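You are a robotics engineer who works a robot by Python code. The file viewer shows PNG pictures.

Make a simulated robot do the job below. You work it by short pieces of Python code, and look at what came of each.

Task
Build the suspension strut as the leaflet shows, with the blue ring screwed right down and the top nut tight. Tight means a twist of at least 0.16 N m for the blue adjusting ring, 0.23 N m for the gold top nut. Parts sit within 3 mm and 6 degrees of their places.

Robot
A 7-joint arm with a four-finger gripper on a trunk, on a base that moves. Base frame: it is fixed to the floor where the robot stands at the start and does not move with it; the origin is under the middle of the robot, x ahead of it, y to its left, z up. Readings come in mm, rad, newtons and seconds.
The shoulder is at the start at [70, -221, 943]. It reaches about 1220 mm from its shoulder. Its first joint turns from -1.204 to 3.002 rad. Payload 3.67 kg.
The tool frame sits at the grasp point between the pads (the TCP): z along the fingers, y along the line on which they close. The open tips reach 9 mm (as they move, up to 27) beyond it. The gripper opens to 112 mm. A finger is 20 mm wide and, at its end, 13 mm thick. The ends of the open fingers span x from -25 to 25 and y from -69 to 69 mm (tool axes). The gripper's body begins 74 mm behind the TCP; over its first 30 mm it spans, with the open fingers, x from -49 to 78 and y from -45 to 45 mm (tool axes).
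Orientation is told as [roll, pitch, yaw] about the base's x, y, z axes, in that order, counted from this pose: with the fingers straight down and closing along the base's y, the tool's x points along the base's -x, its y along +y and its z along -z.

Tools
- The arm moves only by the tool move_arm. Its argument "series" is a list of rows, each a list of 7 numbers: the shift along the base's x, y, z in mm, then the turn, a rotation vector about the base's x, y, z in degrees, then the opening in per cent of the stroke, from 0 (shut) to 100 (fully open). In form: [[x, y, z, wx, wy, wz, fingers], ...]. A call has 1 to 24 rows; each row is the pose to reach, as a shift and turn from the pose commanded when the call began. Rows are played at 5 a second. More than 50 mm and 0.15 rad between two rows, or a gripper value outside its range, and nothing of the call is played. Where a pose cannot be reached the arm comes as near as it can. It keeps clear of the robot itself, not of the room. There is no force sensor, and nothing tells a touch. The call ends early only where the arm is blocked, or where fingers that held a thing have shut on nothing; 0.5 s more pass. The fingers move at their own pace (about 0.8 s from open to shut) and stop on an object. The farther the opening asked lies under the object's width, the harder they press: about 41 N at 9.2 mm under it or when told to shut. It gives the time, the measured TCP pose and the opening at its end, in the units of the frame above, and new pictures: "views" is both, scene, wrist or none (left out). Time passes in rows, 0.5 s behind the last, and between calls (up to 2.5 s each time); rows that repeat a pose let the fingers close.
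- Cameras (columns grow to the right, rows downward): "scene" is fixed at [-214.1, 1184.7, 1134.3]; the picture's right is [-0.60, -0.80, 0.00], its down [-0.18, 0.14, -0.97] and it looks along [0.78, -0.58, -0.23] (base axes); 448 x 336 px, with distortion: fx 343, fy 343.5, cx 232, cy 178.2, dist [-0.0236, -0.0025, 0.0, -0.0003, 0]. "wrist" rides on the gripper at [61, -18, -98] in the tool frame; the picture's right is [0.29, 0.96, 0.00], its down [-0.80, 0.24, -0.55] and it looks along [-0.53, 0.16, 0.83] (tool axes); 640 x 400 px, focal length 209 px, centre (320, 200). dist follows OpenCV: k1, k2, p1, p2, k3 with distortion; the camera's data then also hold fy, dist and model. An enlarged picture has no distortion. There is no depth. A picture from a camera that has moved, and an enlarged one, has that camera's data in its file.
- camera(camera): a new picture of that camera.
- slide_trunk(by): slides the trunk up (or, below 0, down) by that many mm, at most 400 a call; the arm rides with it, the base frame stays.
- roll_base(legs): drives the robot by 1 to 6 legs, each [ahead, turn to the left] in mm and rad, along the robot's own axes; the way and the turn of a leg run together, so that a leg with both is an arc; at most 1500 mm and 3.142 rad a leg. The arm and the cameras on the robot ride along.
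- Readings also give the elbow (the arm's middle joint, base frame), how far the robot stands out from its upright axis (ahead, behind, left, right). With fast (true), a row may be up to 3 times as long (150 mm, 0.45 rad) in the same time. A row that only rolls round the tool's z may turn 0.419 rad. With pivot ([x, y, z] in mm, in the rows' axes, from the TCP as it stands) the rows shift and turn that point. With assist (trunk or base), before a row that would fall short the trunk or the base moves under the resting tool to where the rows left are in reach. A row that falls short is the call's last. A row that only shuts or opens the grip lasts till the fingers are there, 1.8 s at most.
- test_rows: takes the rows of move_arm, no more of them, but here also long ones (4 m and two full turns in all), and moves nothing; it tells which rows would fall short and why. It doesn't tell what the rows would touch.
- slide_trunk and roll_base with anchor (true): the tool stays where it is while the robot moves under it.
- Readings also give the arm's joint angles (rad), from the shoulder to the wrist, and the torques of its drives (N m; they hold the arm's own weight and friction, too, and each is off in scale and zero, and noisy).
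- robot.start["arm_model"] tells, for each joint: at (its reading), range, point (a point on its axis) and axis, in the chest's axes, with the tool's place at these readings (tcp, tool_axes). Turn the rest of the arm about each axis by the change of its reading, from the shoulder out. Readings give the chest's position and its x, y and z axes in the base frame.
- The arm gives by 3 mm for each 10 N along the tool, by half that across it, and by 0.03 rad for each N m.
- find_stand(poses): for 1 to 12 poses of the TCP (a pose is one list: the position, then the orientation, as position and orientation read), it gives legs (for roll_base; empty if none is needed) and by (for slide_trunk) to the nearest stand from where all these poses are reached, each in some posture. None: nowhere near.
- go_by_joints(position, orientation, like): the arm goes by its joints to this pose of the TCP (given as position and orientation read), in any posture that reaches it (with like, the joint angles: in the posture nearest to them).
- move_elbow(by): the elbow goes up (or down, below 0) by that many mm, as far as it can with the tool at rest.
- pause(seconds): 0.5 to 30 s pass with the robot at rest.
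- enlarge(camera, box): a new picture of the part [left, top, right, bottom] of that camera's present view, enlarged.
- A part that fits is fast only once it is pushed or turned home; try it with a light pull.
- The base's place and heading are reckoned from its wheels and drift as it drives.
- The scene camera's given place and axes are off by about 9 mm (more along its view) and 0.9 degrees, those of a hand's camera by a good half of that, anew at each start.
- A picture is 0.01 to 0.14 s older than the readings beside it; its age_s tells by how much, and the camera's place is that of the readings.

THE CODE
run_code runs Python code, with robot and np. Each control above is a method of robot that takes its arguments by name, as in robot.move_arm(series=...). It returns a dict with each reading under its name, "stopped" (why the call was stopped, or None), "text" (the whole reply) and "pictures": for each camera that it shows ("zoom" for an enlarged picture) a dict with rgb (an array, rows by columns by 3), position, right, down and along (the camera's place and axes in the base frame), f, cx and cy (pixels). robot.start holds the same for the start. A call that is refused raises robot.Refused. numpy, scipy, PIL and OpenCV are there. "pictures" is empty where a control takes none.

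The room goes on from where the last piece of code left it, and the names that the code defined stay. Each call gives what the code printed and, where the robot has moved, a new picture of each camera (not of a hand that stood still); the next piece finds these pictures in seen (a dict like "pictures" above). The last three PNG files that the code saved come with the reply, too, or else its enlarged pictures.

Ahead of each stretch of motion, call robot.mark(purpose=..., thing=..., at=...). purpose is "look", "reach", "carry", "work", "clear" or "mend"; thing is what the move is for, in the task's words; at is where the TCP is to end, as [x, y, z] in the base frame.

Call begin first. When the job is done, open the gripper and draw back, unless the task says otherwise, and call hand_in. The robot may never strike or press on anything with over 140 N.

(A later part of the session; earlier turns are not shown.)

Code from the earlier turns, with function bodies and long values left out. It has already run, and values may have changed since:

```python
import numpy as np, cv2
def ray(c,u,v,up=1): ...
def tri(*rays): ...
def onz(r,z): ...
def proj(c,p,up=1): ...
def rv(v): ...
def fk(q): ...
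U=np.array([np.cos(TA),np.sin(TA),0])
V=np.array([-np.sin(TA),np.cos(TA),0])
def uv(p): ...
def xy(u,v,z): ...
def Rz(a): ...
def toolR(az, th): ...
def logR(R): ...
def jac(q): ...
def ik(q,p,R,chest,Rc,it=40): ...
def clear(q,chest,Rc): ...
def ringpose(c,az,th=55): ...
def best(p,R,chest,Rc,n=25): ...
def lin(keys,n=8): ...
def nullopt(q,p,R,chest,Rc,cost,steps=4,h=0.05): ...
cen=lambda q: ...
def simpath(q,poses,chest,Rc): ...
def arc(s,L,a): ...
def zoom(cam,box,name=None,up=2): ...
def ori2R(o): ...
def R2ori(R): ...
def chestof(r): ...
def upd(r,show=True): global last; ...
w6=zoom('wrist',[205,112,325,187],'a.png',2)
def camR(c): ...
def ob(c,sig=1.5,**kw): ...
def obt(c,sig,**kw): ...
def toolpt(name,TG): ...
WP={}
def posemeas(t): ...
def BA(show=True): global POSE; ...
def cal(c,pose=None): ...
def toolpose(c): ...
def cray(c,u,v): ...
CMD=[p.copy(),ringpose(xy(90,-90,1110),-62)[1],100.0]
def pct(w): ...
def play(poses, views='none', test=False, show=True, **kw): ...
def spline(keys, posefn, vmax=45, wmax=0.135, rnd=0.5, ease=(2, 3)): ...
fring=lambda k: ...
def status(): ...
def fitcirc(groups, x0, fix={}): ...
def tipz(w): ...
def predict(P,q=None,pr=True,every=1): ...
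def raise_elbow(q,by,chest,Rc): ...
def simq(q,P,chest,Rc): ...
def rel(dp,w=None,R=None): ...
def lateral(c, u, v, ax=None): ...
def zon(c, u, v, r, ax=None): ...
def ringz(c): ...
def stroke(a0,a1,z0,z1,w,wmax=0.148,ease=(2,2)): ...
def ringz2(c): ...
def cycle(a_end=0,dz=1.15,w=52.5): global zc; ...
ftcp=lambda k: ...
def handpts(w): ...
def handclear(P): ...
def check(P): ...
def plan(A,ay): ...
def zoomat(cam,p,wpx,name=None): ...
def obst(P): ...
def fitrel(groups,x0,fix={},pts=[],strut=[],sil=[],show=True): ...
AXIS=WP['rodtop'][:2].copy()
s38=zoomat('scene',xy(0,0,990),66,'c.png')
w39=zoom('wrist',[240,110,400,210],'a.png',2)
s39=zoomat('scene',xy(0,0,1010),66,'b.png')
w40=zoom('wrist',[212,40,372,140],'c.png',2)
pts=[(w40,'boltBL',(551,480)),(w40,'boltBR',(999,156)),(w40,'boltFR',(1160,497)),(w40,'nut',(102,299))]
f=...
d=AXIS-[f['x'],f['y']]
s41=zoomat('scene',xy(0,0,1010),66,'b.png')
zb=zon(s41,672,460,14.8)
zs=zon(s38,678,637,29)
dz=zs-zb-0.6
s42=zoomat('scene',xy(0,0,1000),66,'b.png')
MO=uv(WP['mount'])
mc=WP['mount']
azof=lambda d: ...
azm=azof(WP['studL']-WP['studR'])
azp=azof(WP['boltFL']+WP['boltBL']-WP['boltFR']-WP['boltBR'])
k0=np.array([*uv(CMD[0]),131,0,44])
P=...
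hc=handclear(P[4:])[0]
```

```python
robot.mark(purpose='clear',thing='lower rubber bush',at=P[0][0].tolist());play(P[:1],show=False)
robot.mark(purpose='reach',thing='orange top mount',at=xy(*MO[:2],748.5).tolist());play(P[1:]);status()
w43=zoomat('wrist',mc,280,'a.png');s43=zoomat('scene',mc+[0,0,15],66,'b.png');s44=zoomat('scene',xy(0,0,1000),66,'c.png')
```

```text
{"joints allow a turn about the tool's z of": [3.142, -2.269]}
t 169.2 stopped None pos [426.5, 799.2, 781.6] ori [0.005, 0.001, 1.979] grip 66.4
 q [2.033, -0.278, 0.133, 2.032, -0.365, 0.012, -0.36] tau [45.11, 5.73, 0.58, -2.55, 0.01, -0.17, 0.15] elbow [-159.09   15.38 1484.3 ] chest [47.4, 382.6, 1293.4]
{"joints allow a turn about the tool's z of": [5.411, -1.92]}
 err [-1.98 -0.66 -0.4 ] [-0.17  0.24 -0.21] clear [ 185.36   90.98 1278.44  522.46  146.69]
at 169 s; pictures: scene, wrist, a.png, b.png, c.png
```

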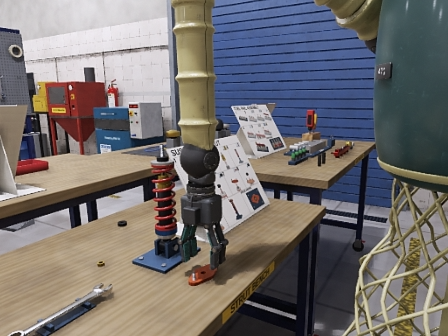

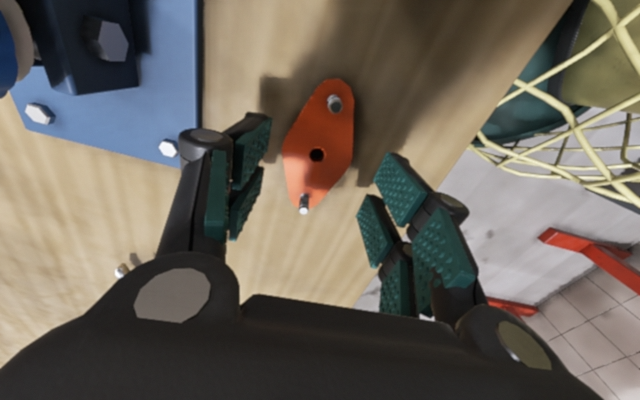

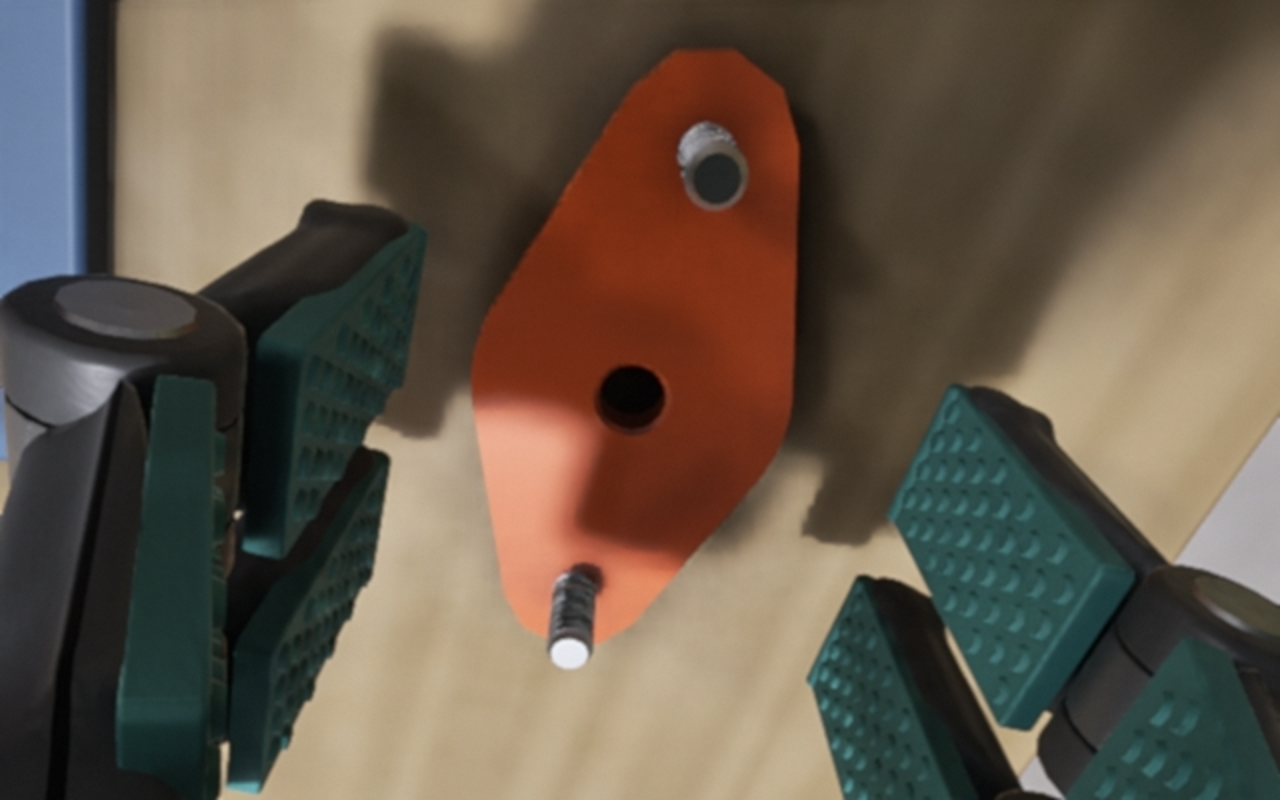

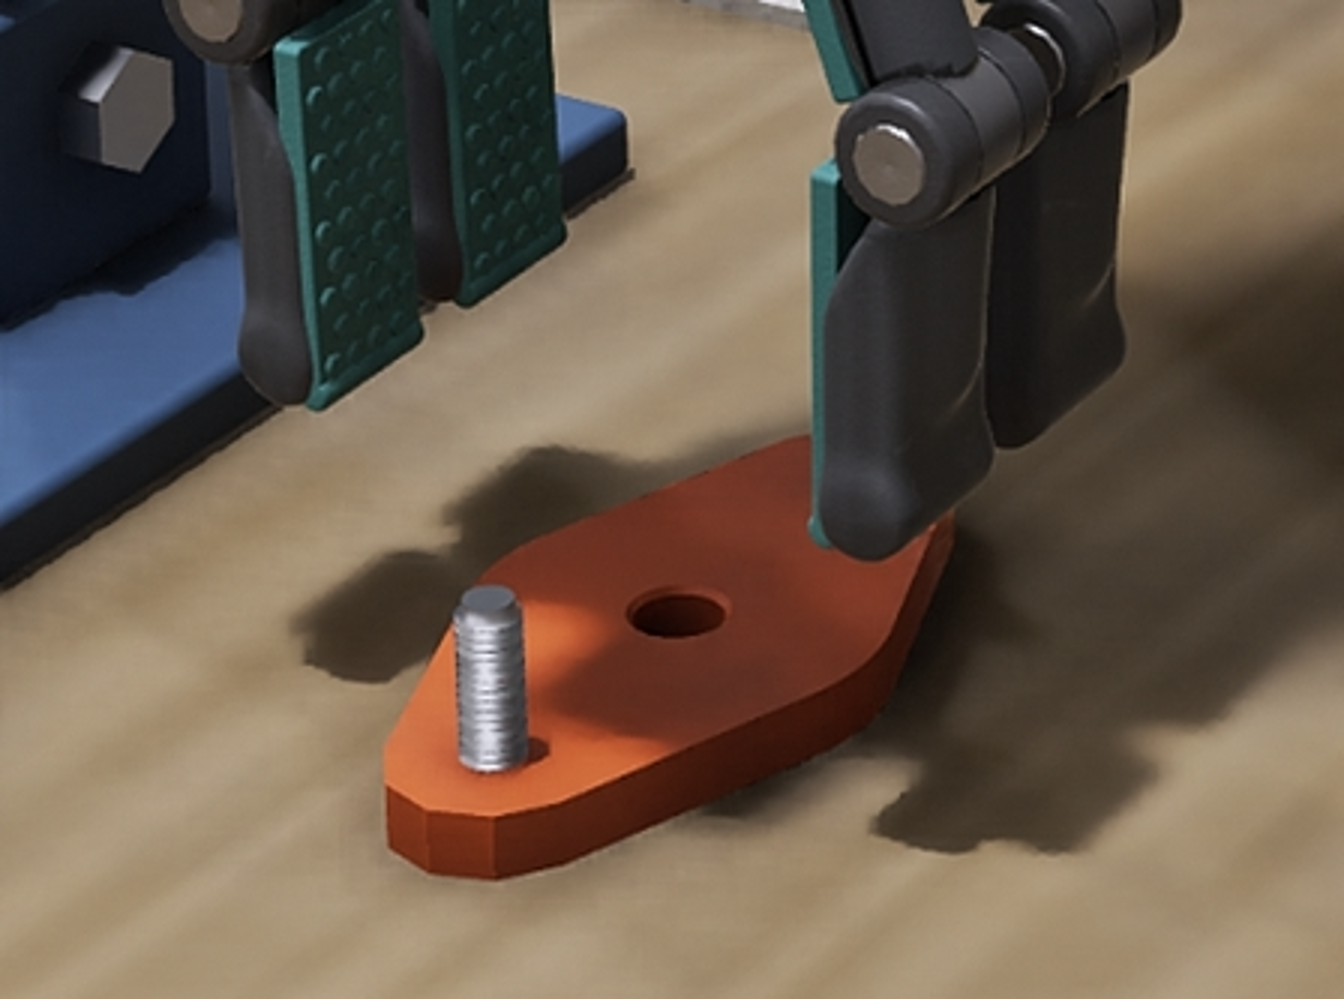

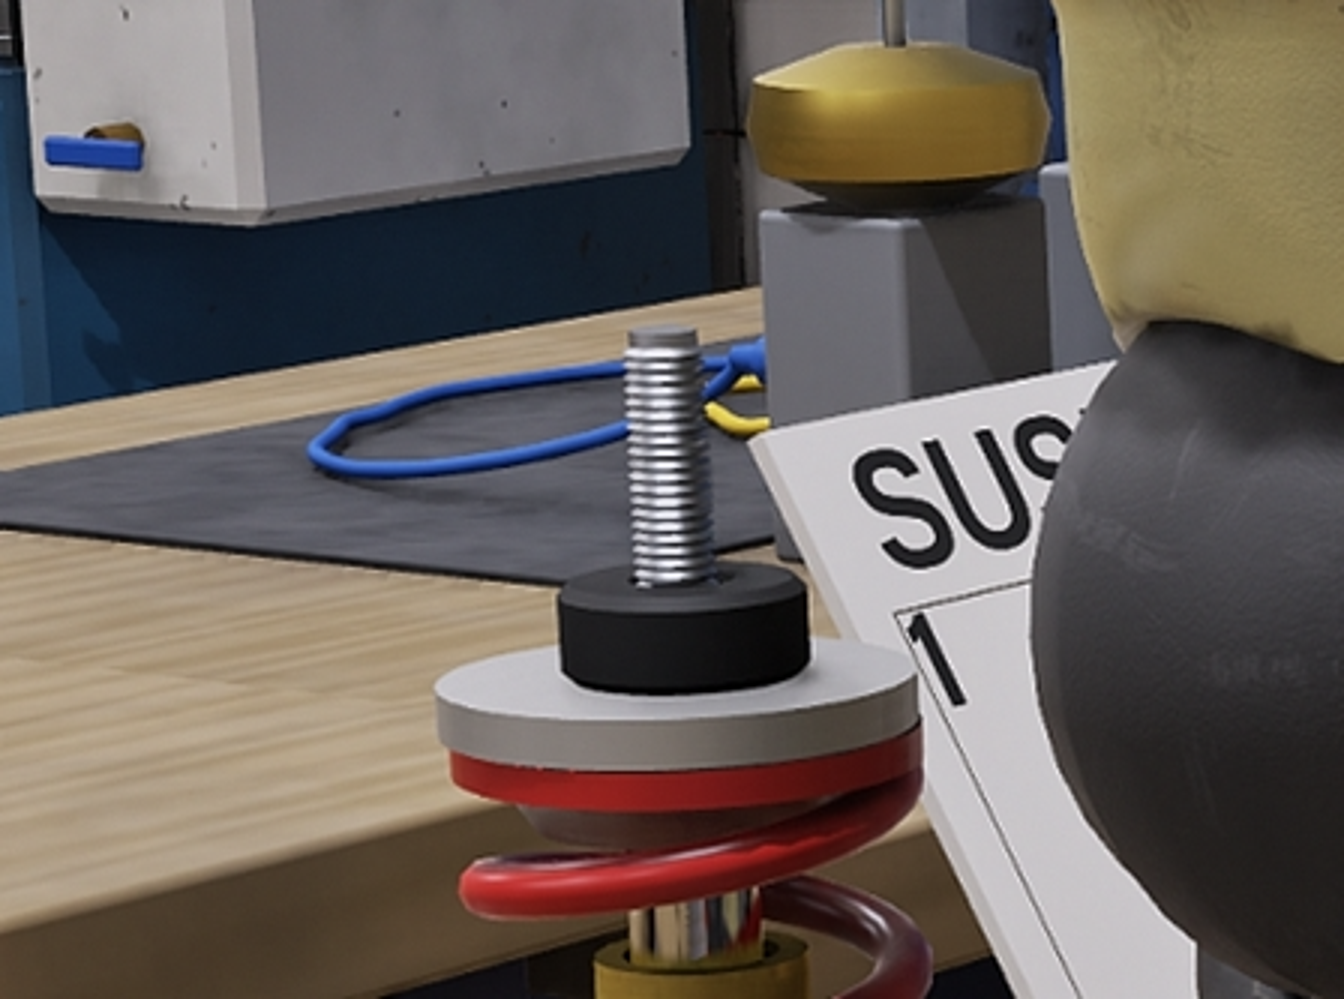

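```python
ob(w43,mount=(631,400),studL=(569,653),studR=(716,178));ob(s43,mount=(679,611),studL=(489,599));BA(False);AXIS=WP['rodtop'][:2].copy();mc=WP['mount'];print(mc,WP['studL'],WP['rodtop'])
e=onz(cray(s43,495,817),mc[2]);zb=lateral(s43,496,879,e)[1];print('bottom',zb)
tp,tR=toolpose(w43);tip=tp+tR@[0,0,25.9];d=mc[:2]-tip[:2];dz=zb+1.6-tip[2];print(d,dz,azof(-tR[:,0]),azof(WP['studL']-WP['studR']))
assert np.abs(d).max()<3 and -37<dz<-30
play([rel([*d*.6,dz*.45],64),rel([*d,dz*.82],61),rel([*d,dz*.96],59),rel([*d,dz],56),rel([*d,dz],44)]);status()
w44=zoomat('wrist',mc,320,'a.png');s45=zoomat('scene',mc+[0,0,15],66,'b.png')
```

```text
[428.35 799.91 728.06] [413.14 834.6  748.05] [ 569.67  820.96 1021.03]
bottom 720.3224470692305
[1.52 0.73] -33.46172117080937 90.11972371319557 90.25708659109385
t 171.1 stopped None pos [429.7, 800.4, 748.9] ori [0.003, -0.001, 1.979] grip 50.9
 q [1.967, -0.29, 0.106, 1.986, -0.365, 0.038, -0.358] tau [45.39, 4.79, -0.13, -2.1, 0.08, -0.06, 0.15] elbow [-150.84   26.2  1450.8 ] chest [47.4, 382.5, 1293.4]
{"joints allow a turn about the tool's z of": [5.585, -1.571]}
 err [-0.3  -0.19  0.36] [-0.02  0.18 -0.21] clear [ 171.66   87.11 1274.38  522.42  114.72]
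at 171 s; pictures: scene, wrist, a.png, b.png
```

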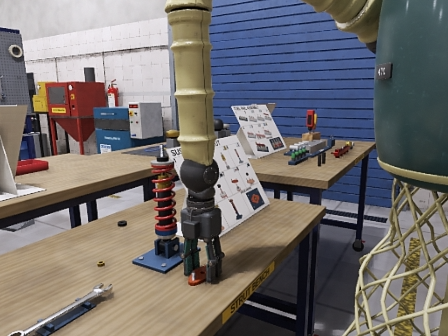

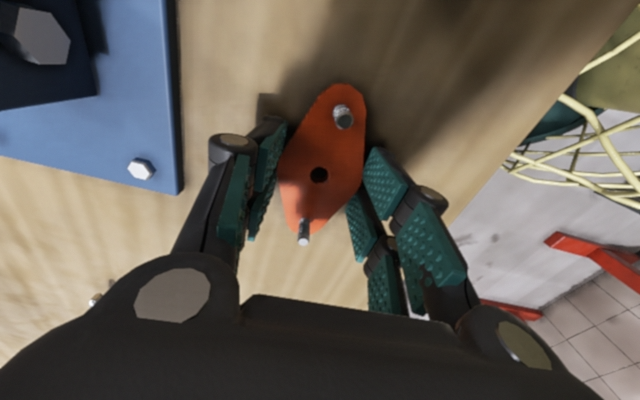

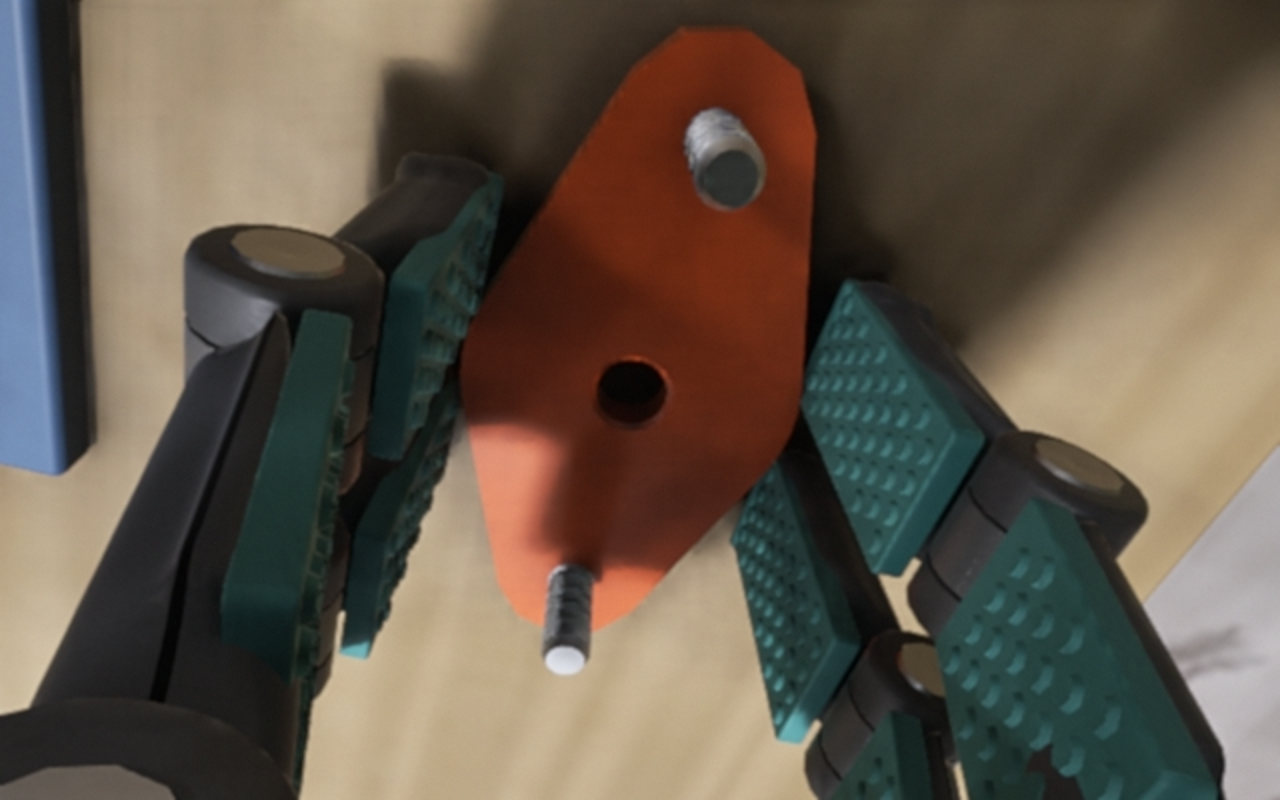

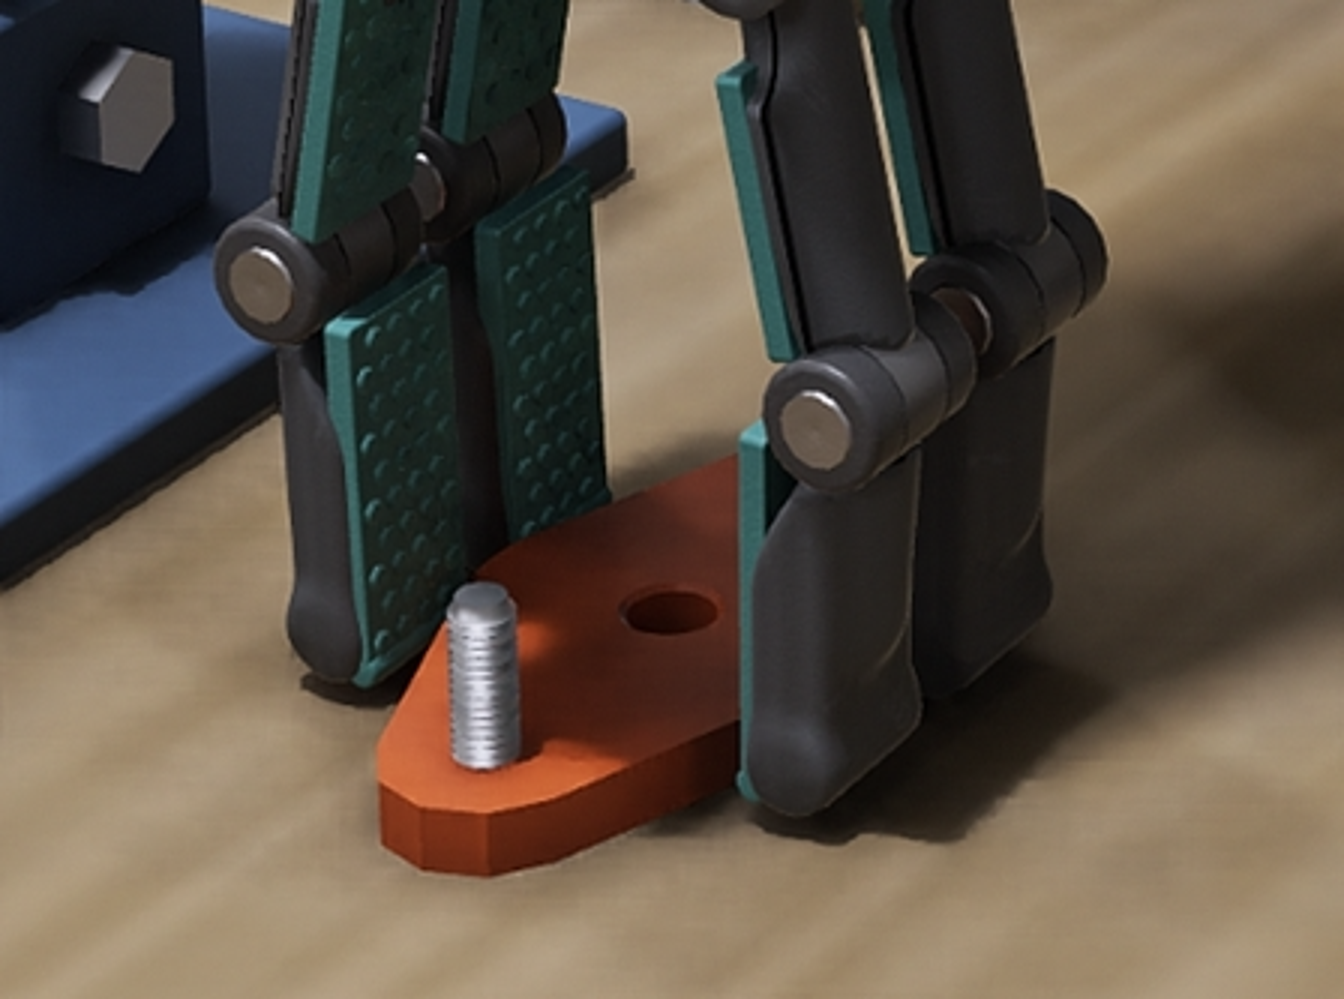

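```python
k0=np.array([*uv(CMD[0]),azm,0,44]);T=uv([569.7,820.95,0]);A=azp+0.7
P=spline([k0,[k0[0],k0[1],1088,azm,0,44],[*T[:2],1086,A,0,44],[*T[:2],1055.5,A,0,44]],ftcp,rnd=[0.2,0.3],vmax=42,ease=(2,4));check(P)
print([uv(p).round() for p,R,g in P][-7:])
robot.mark(purpose='carry',thing='orange top mount',at=[569.7,820.9,1019]);play(P);status()
w46=zoom('wrist',[175,72,465,253],'a.png',2);s46=zoomat('scene',xy(0,0,1015),66,'b.png');w47=zoom('wrist',[266,142,372,208],'c.png',2)
```

```text
14 e0.000 j2:0.12 c[ 179.   88. 1233.] q[ 2.48  0.12  0.19  2.02 -0.44 -0.51 -0.55] hand (array([ 125.,   19., 1205.,  601.,   21.]), array([13, 13, 13,  0,  0]))
every row is in reach
[array([-134.,   36., 1054.]), array([-114.,   31., 1087.]), array([ -74.,   20., 1087.]), array([ -35.,   10., 1086.]), array([  -6.,    2., 1083.]), array([   0.,    0., 1066.]), array([   0.,    0., 1056.])]
t 174.5 stopped None pos [571.7, 822.6, 1056.7] ori [-0.001, 0.001, 1.972] grip 50.9
 q [2.48, 0.115, 0.19, 2.023, -0.435, -0.518, -0.557] tau [43.13, 0.7, 6.21, -11.77, 0.02, -0.28, 0.08] elbow [-156.72 -217.01 1678.2 ] chest [47.7, 382.5, 1293.4]
{"joints allow a turn about the tool's z of": [2.094, -2.967]}
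 err [2.   1.65 1.2 ] [-0.03 -0.08 -0.05] clear [ 210.87  117.36 1233.22  522.21  422.36]
at 175 s; pictures: scene, wrist, a.png, b.png, c.png
```

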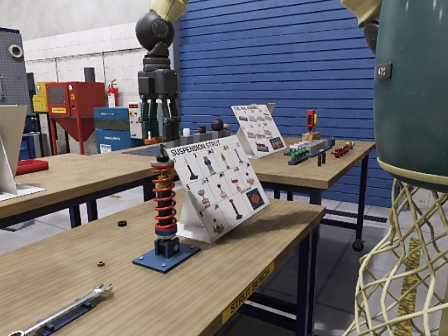

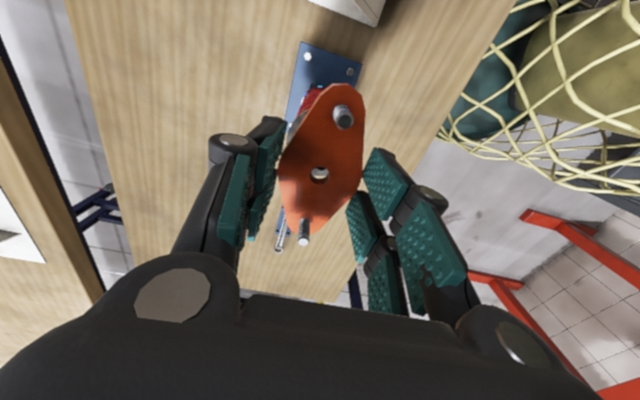

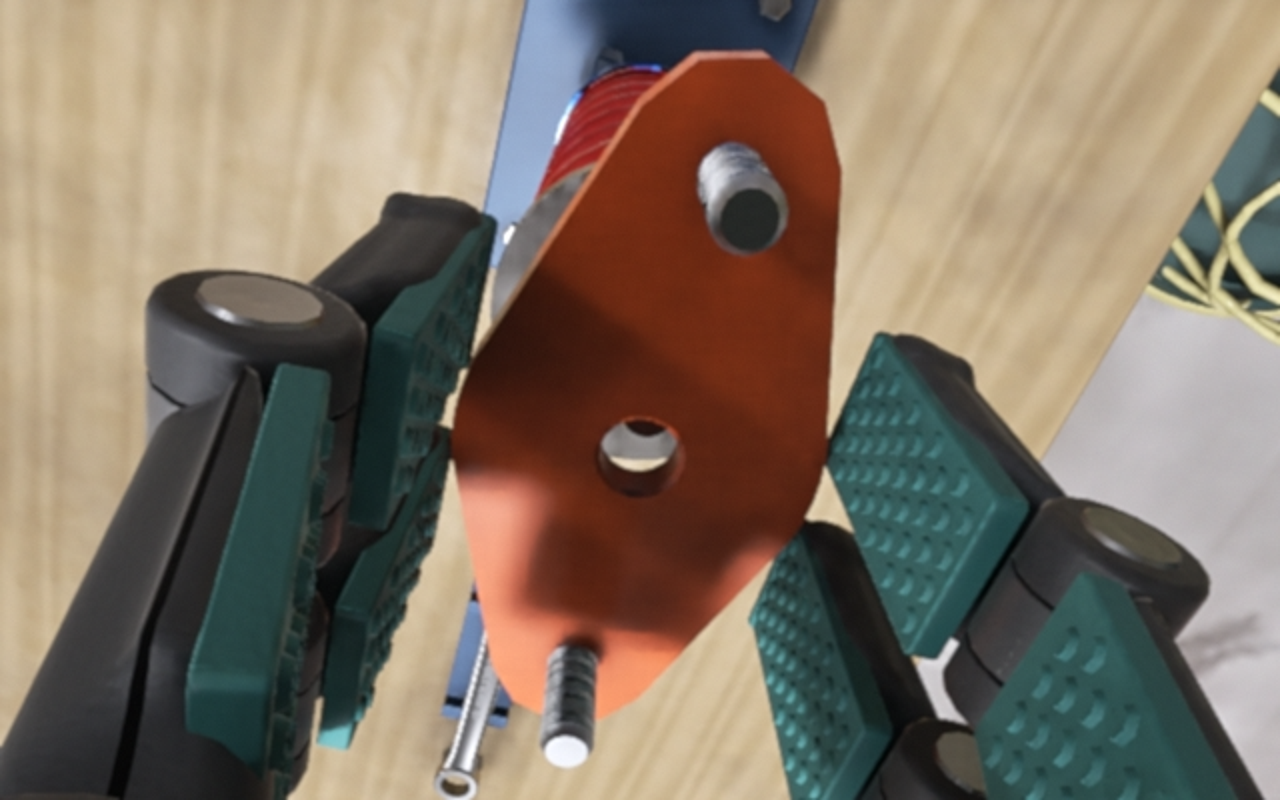

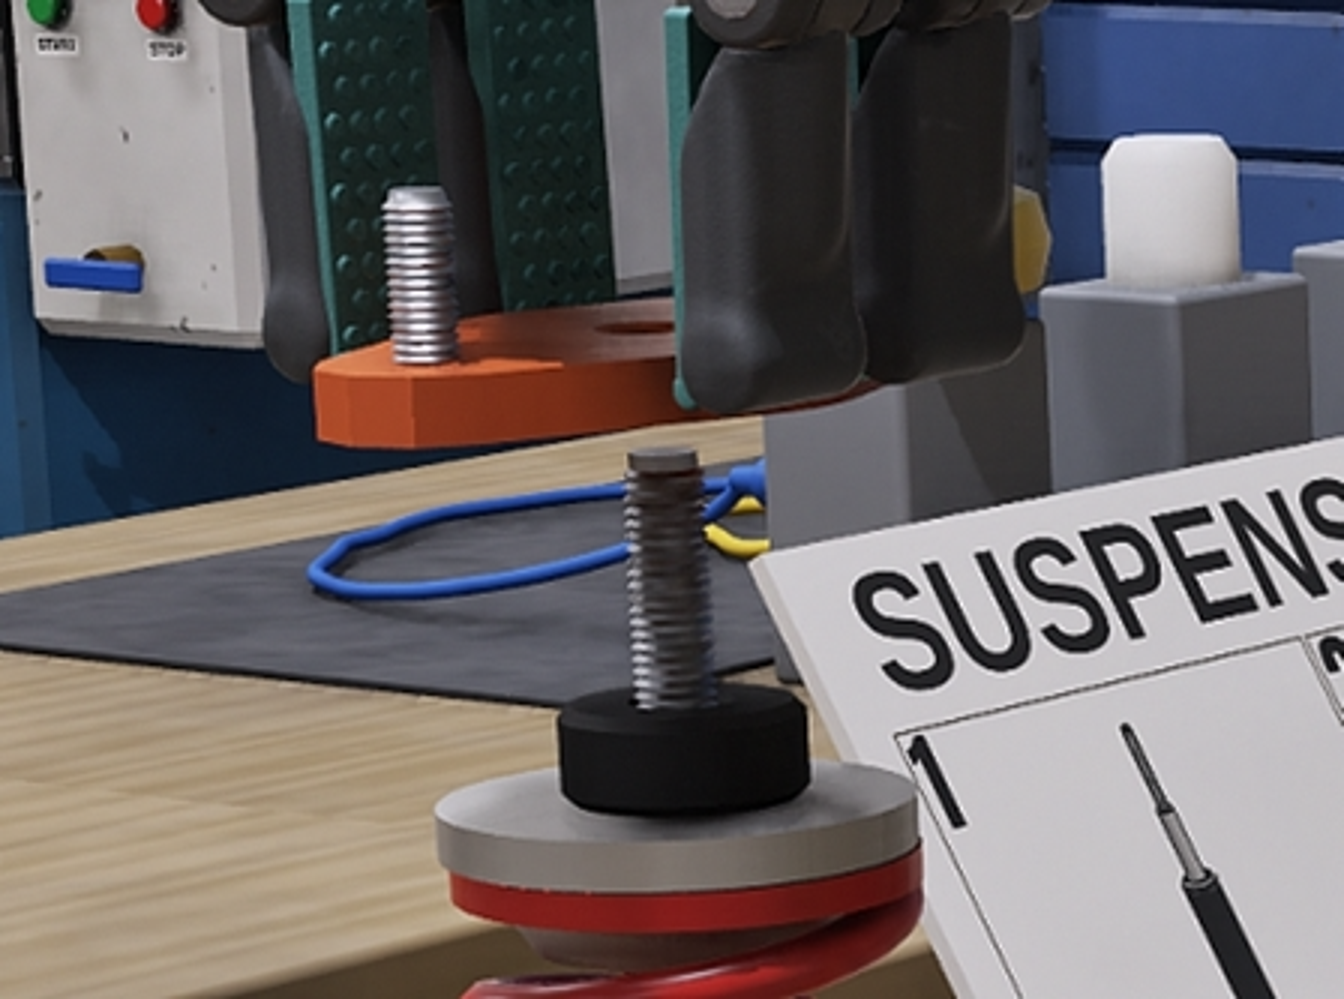

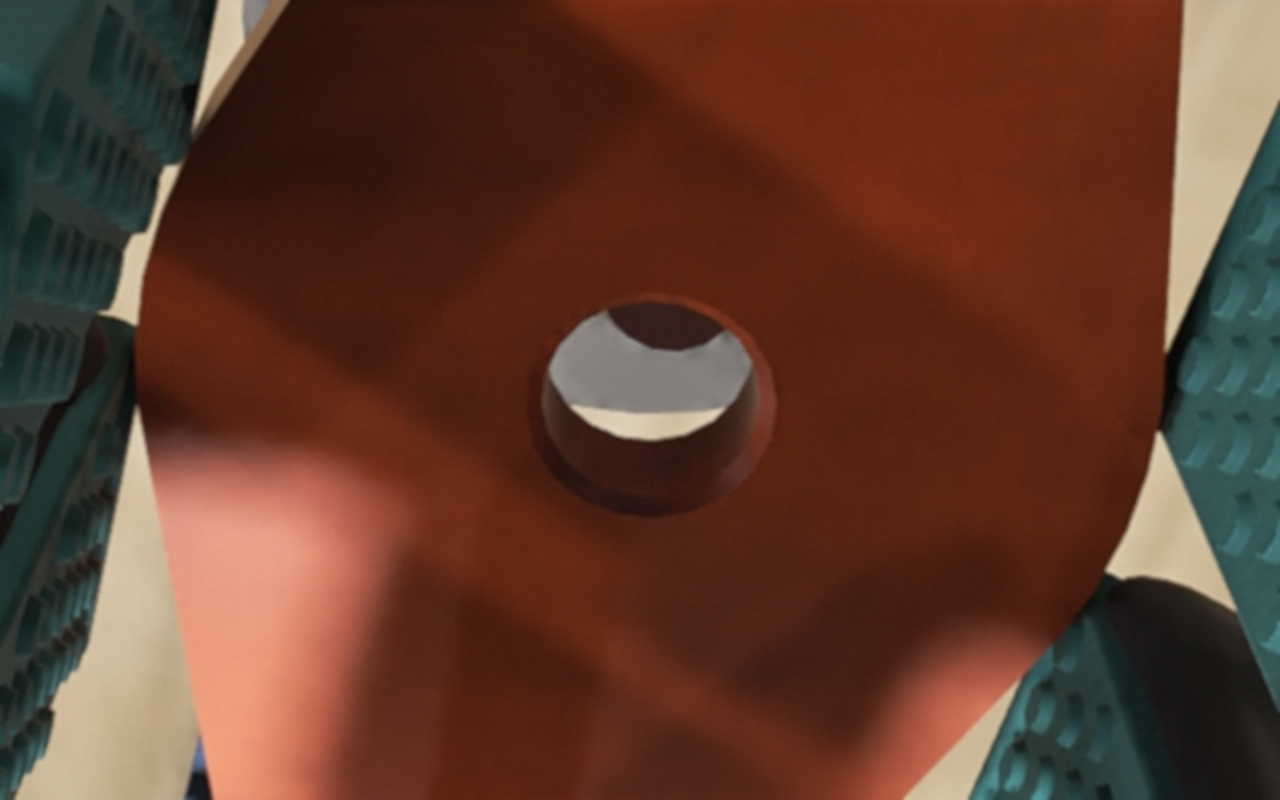

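```python
w48=zoom('wrist',[275,30,395,105],'a.png',2)
def blob(c,p,rad=14):
    g=c['rgb'].astype(float);u,v=(np.array(p)/c['up']).round().astype(int)
    sub=g[v-rad:v+rad+1,u-rad:u+rad+1];m=((sub[...,2]-sub[...,0])/(sub.sum(2)+1)<0.07).astype(np.uint8)
    n,l,st,ce=cv2.connectedComponentsWithStats(m);k=1+np.argmax(st[1:,4])
    return tuple((ce[k]+[u-rad+.5,v-rad+.5])*c['up'])
pts=[(w48,n,blob(w48,proj(cal(w48),WP[n],2),30)) for n in('boltBR','boltFR')];print([p[1:] for p in pts])
f=fitrel([(w47,[(652,292),(777,405),(650,517),(528,405)],'zt','r'),(s46,[(640,319),(640,335),(594,328)],'zt','r')],dict(x=570,y=822,zt=1036,r=6),pts=pts,strut=[(w47,[(607,311),(630,339),(672,351),(725,331)],1021.0,4.0)])
d=AXIS-[f['x'],f['y']];print(d,f['R'].T@(np.array([f['x'],f['y'],f['zt']])-f['tcp']))
cc=cal(w46,(f['tcp'],f['R']));sl=tri(ray(cc,567,751,2),cray(s46,417,190));print(sl)
a=onz(ray(cc,567,751,2),f['zt']+20);b=onz(ray(cc,750,219,2),f['zt']+20);print(azof(a-b),np.linalg.norm(a-b),(a+b)/2,azp,'bush top',zon(s44,683,598,13.5),lateral(s44,680,579))
```

```text
[('boltBR', (np.float64(348.2251748251748), np.float64(281.1118881118881))), ('boltFR', (np.float64(807.9879518072289), np.float64(449.67753366406805)))]
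{'x': 570.71, 'y': 821.69, 'zt': 1036.16, 'r': 6.32} sd [0.09 0.1  0.11 0.05] pose [-0.19 -0.08 -0.12  0.23  0.17 -0.06] rms 0.45 tcp-cmd [0.95 1.15 0.86]
[-1.04 -0.73] [ 0.36  0.12 20.2 ]
(array([ 555.79,  856.59, 1055.93]), [0.05, 0.05])
89.75180308117231 75.52700625638401 [ 570.69  821.59 1056.16] 89.0394804117952 bush top 990.56 [  0.38 990.63]
at 175 s; pictures: a.png
```

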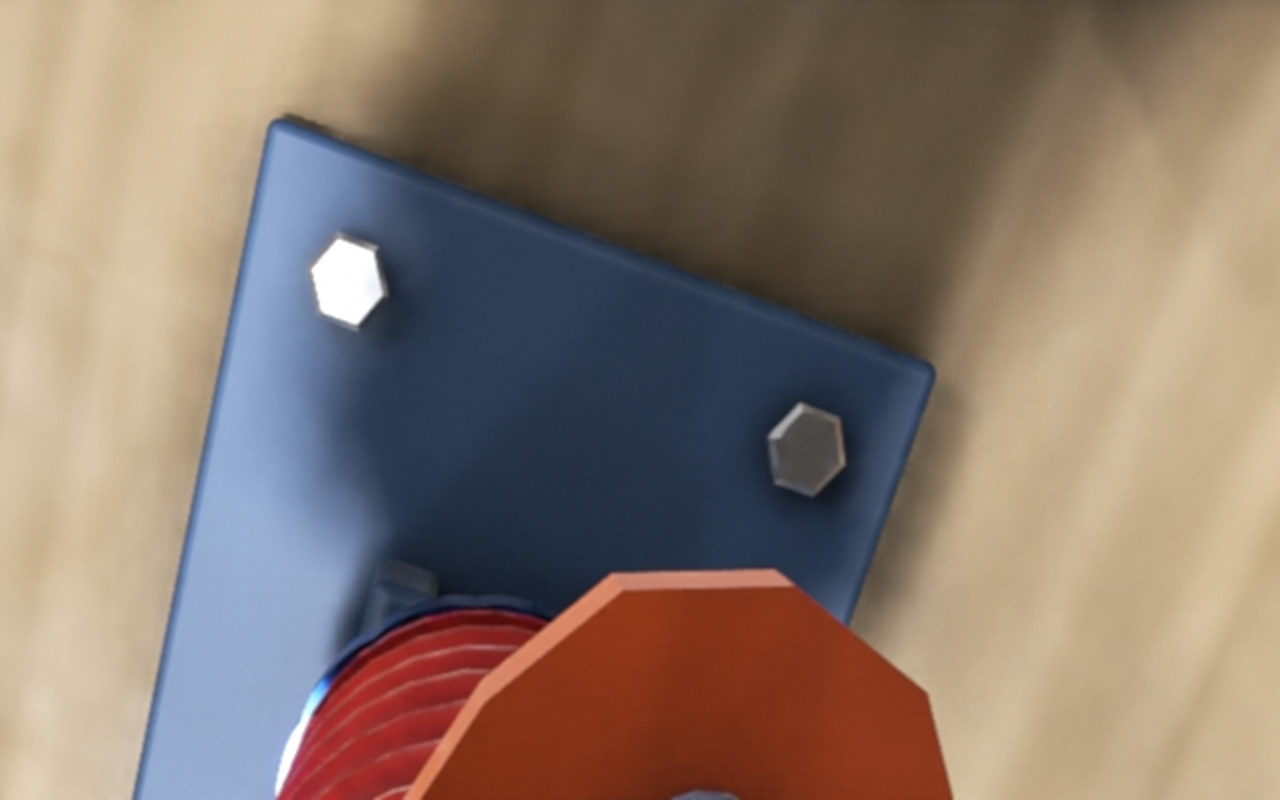

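```python
d=d*0.8;dz=1017.3-(f['zt']-8)
play([rel([*d,z]) for z in (-2.5,-6,-8.5,dz)]);status()
w49=zoom('wrist',[266,142,372,208],'a.png',2);s49=zoomat('scene',xy(0,0,1015),66,'b.png')
```

```text
t 175.7 stopped None pos [568.5, 820.1, 1044.4] ori [-0.003, 0.001, 1.972] grip 50.9
 q [2.463, 0.105, 0.185, 2.028, -0.438, -0.49, -0.552] tau [43.23, 0.8, 5.44, -10.48, 0.12, -0.6, 0.06] elbow [-153.19 -205.03 1673.1 ] chest [47.8, 382.5, 1293.4]
{"joints allow a turn about the tool's z of": [2.094, -2.967]}
 err [-0.36 -0.26 -0.24] [ 0.01 -0.18 -0.05] clear [ 202.28  105.16 1232.31  522.15  410.16]
at 176 s; pictures: scene, wrist, a.png, b.png
```

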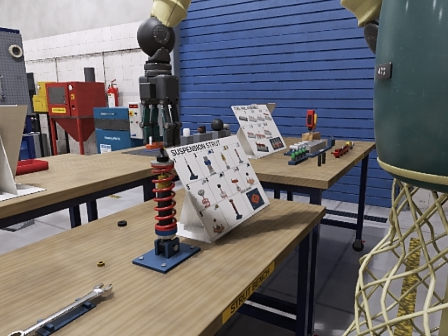

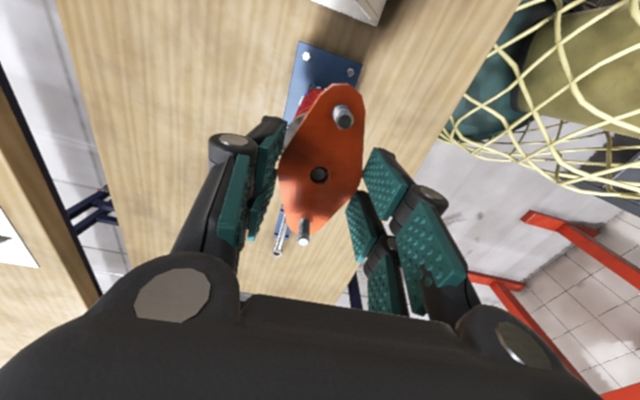

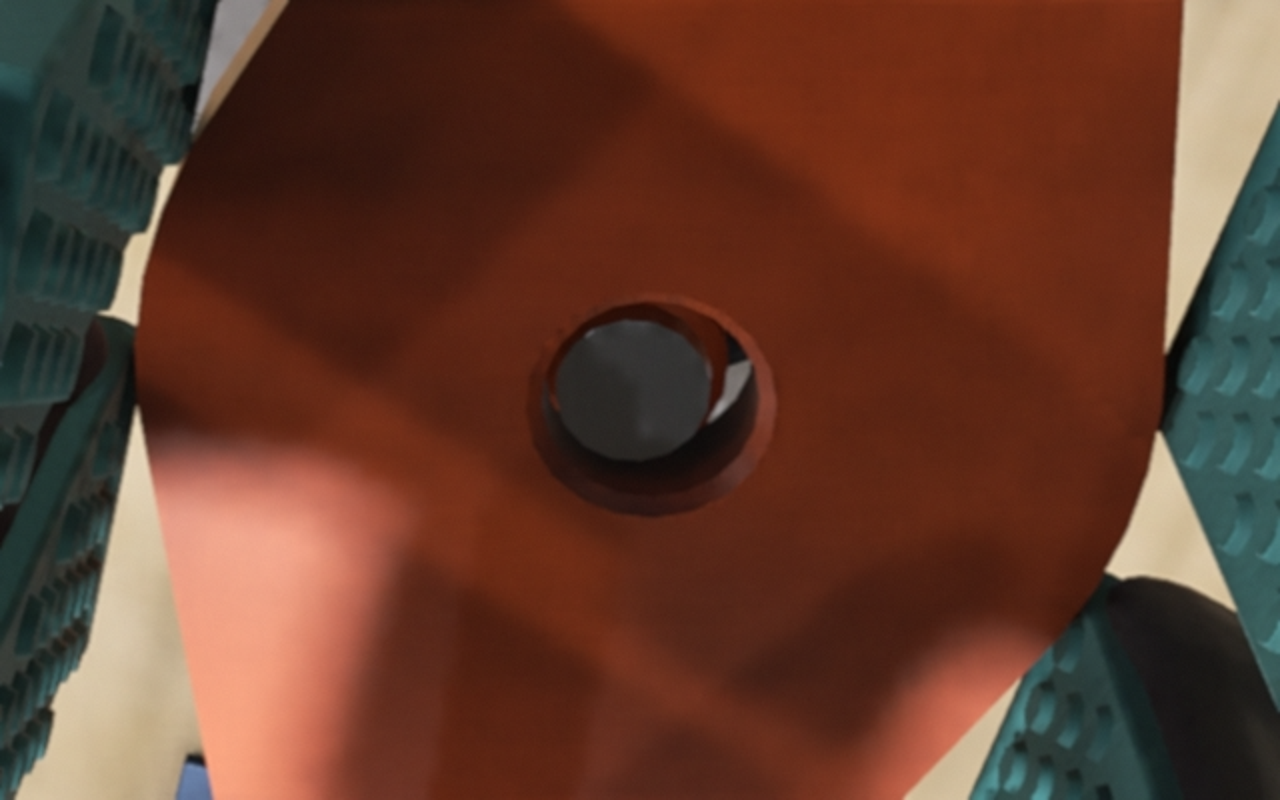

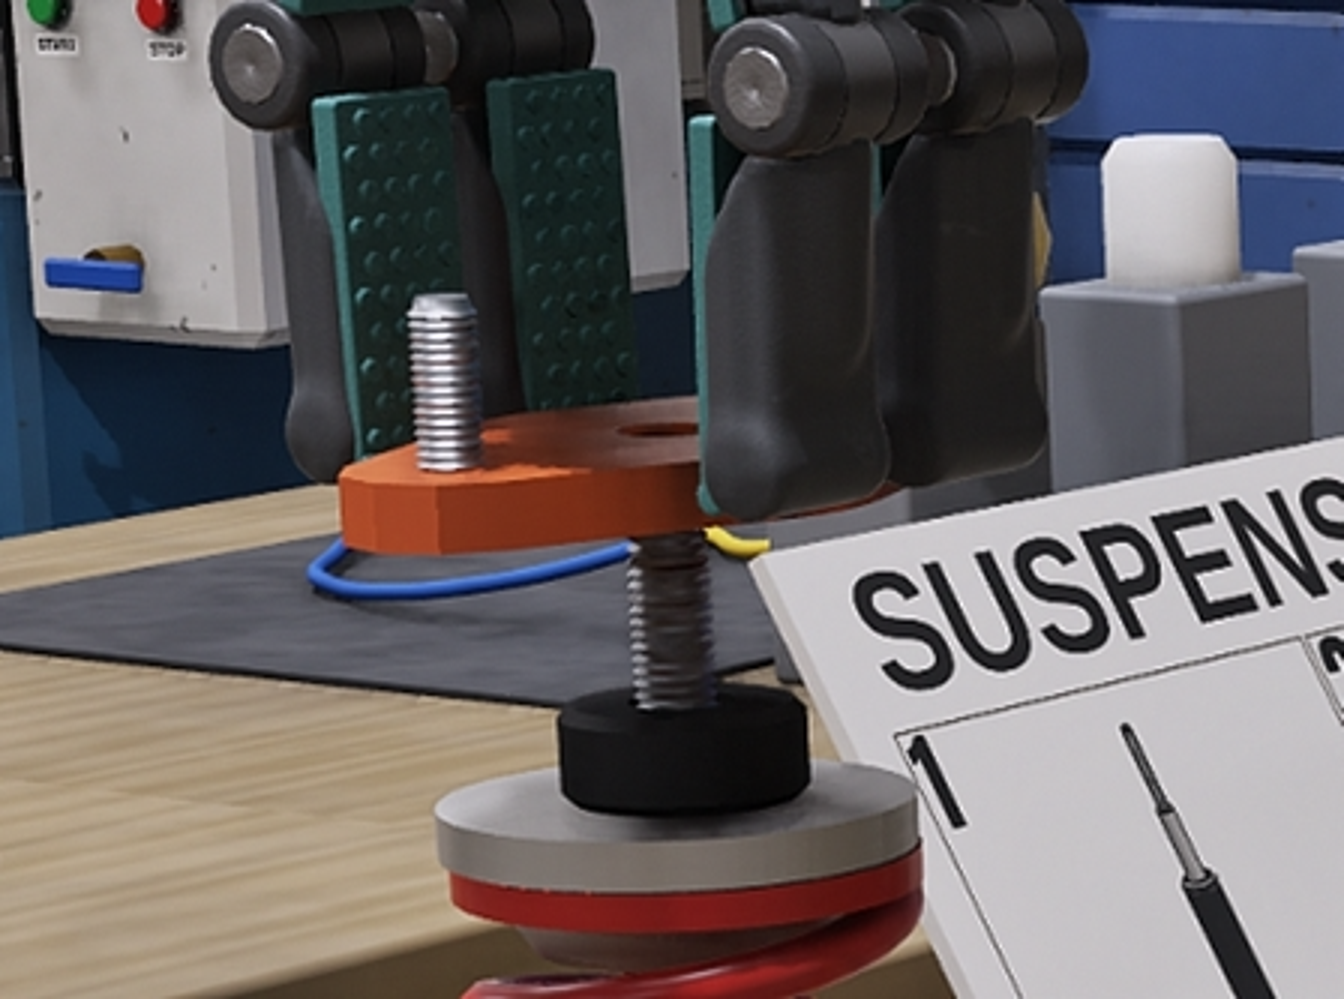

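```python
zt=lateral(s49,662,429)[1];d=(onz(cray(w49,633,390),1021.0)-onz(cray(w49,652,407),zt))[:2];print(zt,d)
d=d*0.7;dz=990.6+8-zt-0.5
play([rel([*d,dz*t]) for t in (.3,.68,.92,1)]);status()
w50=zoom('wrist',[175,72,465,253],'a.png',2);s50=zoomat('scene',xy(0,0,1000),66,'b.png')
```

```text
1023.8782419645175 [0.46 0.97]
t 177.0 stopped None pos [569.2, 820.8, 1020.3] ori [-0.001, 0.001, 1.971] grip 50.9
 q [2.421, 0.096, 0.176, 2.021, -0.443, -0.452, -0.546] tau [43.64, -0.58, 4.67, -9.33, -0.16, -0.52, 0.12] elbow [-139.44 -194.84 1661.7 ] chest [47.7, 382.3, 1293.5]
{"joints allow a turn about the tool's z of": [2.269, -2.967]}
 err [ 0.02 -0.25  1.44] [-0.03 -0.08 -0.11] clear [ 183.64   81.05 1226.37  522.22  386.05]
at 177 s; pictures: scene, wrist, a.png, b.png
```

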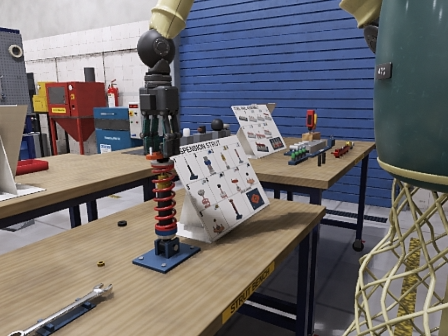

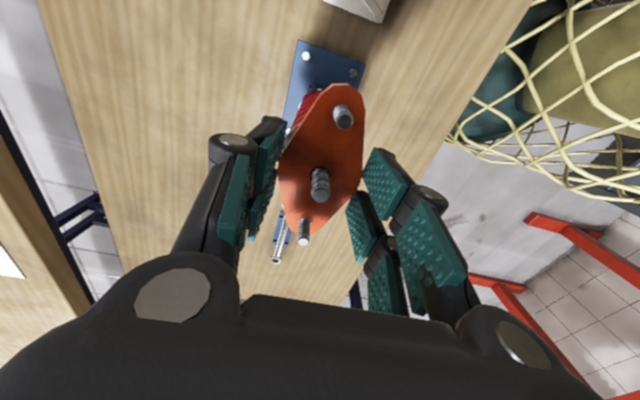

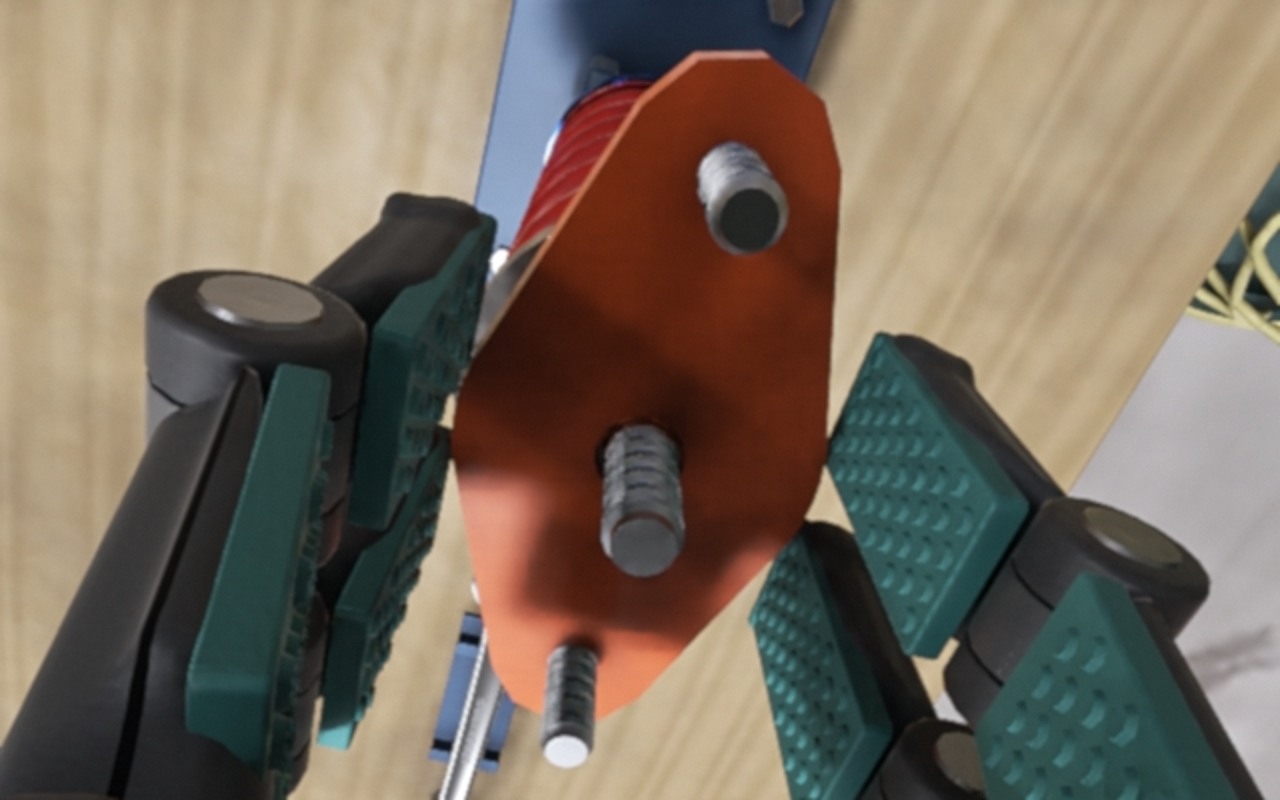

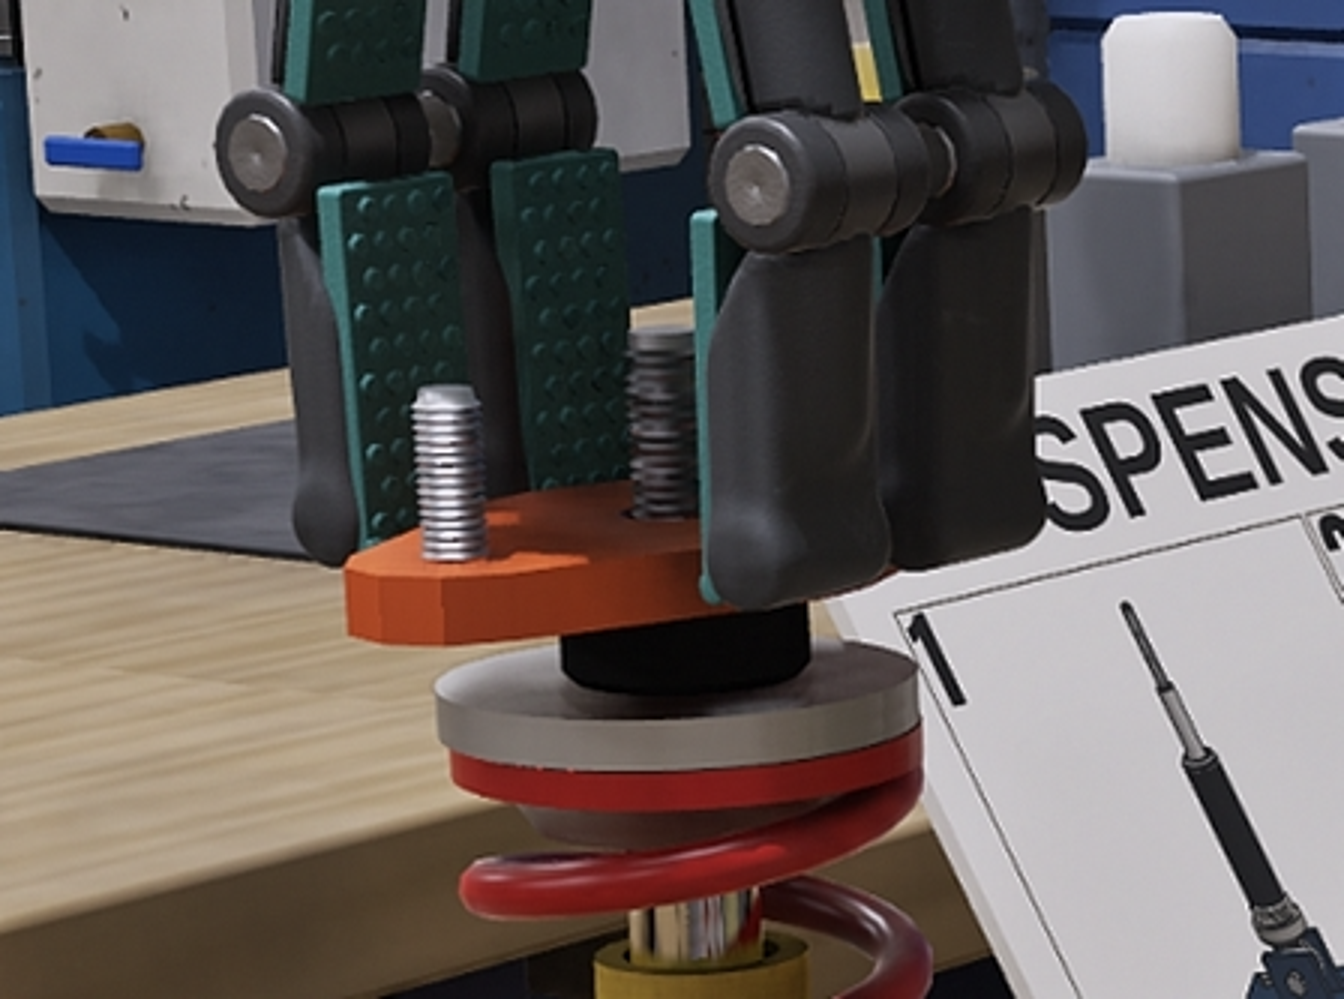

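```python
print(lateral(s50,620,513))
BB=uv(WP['bushB']);bc=WP['bushB']
k0=np.array([*uv(CMD[0]),A,0,64])
P=[rel([0,0,0],64)]+spline([k0,[k0[0],k0[1],1095,A,0,64],[BB[0],BB[1]+20,1075,90,0,44],[BB[0],BB[1],772,90,0,44]],ftcp,rnd=[0.25,0.35]);check(P)
hc=handclear(P[4:])[0];print(hc);assert hc[0]>40 and hc[1]>25
robot.mark(purpose='clear',thing='orange top mount',at=P[0][0].tolist());play(P[:1],show=False)
robot.mark(purpose='reach',thing='upper rubber bush',at=xy(*BB[:2],750).tolist());play(P[1:]);status()
w51=zoomat('wrist',bc,160,'a.png');s51=zoomat('scene',bc+[0,0,15],66,'b.png');s52=zoomat('scene',xy(0,0,1000),66,'c.png')
```

```text
[ -6.32 999.03]
17 e0.000 j1:0.45 c[ 109.   79. 1108.] q[ 1.81  0.4   0.19  1.25 -0.51 -0.6  -0.95] hand (array([  90.,   27., 1087.,  456.,   24.]), array([ 6,  0, 13, 16, 16]))
every row is in reach
[  90.   55. 1087.  456.   24.]
{"joints allow a turn about the tool's z of": [2.269, -2.967]}
t 181.3 stopped None pos [872.8, 834.0, 770.5] ori [0.003, 0.002, 1.981] grip 45.2
 q [1.801, 0.394, 0.188, 1.25, -0.496, -0.604, -0.955] tau [56.97, -3.16, 5.83, -11.66, -0.16, -0.13, 0.14] elbow [  31.95 -265.6  1368.9 ] chest [48.0, 383.5, 1293.8]
{"joints allow a turn about the tool's z of": [4.887, -2.269]}
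 err [-0.65  1.45 -1.5 ] [-0.17  0.11  0.2 ] clear [ 107.16  217.22 1108.34  493.24  134.66]
at 181 s; pictures: scene, wrist, a.png, b.png, c.png
```

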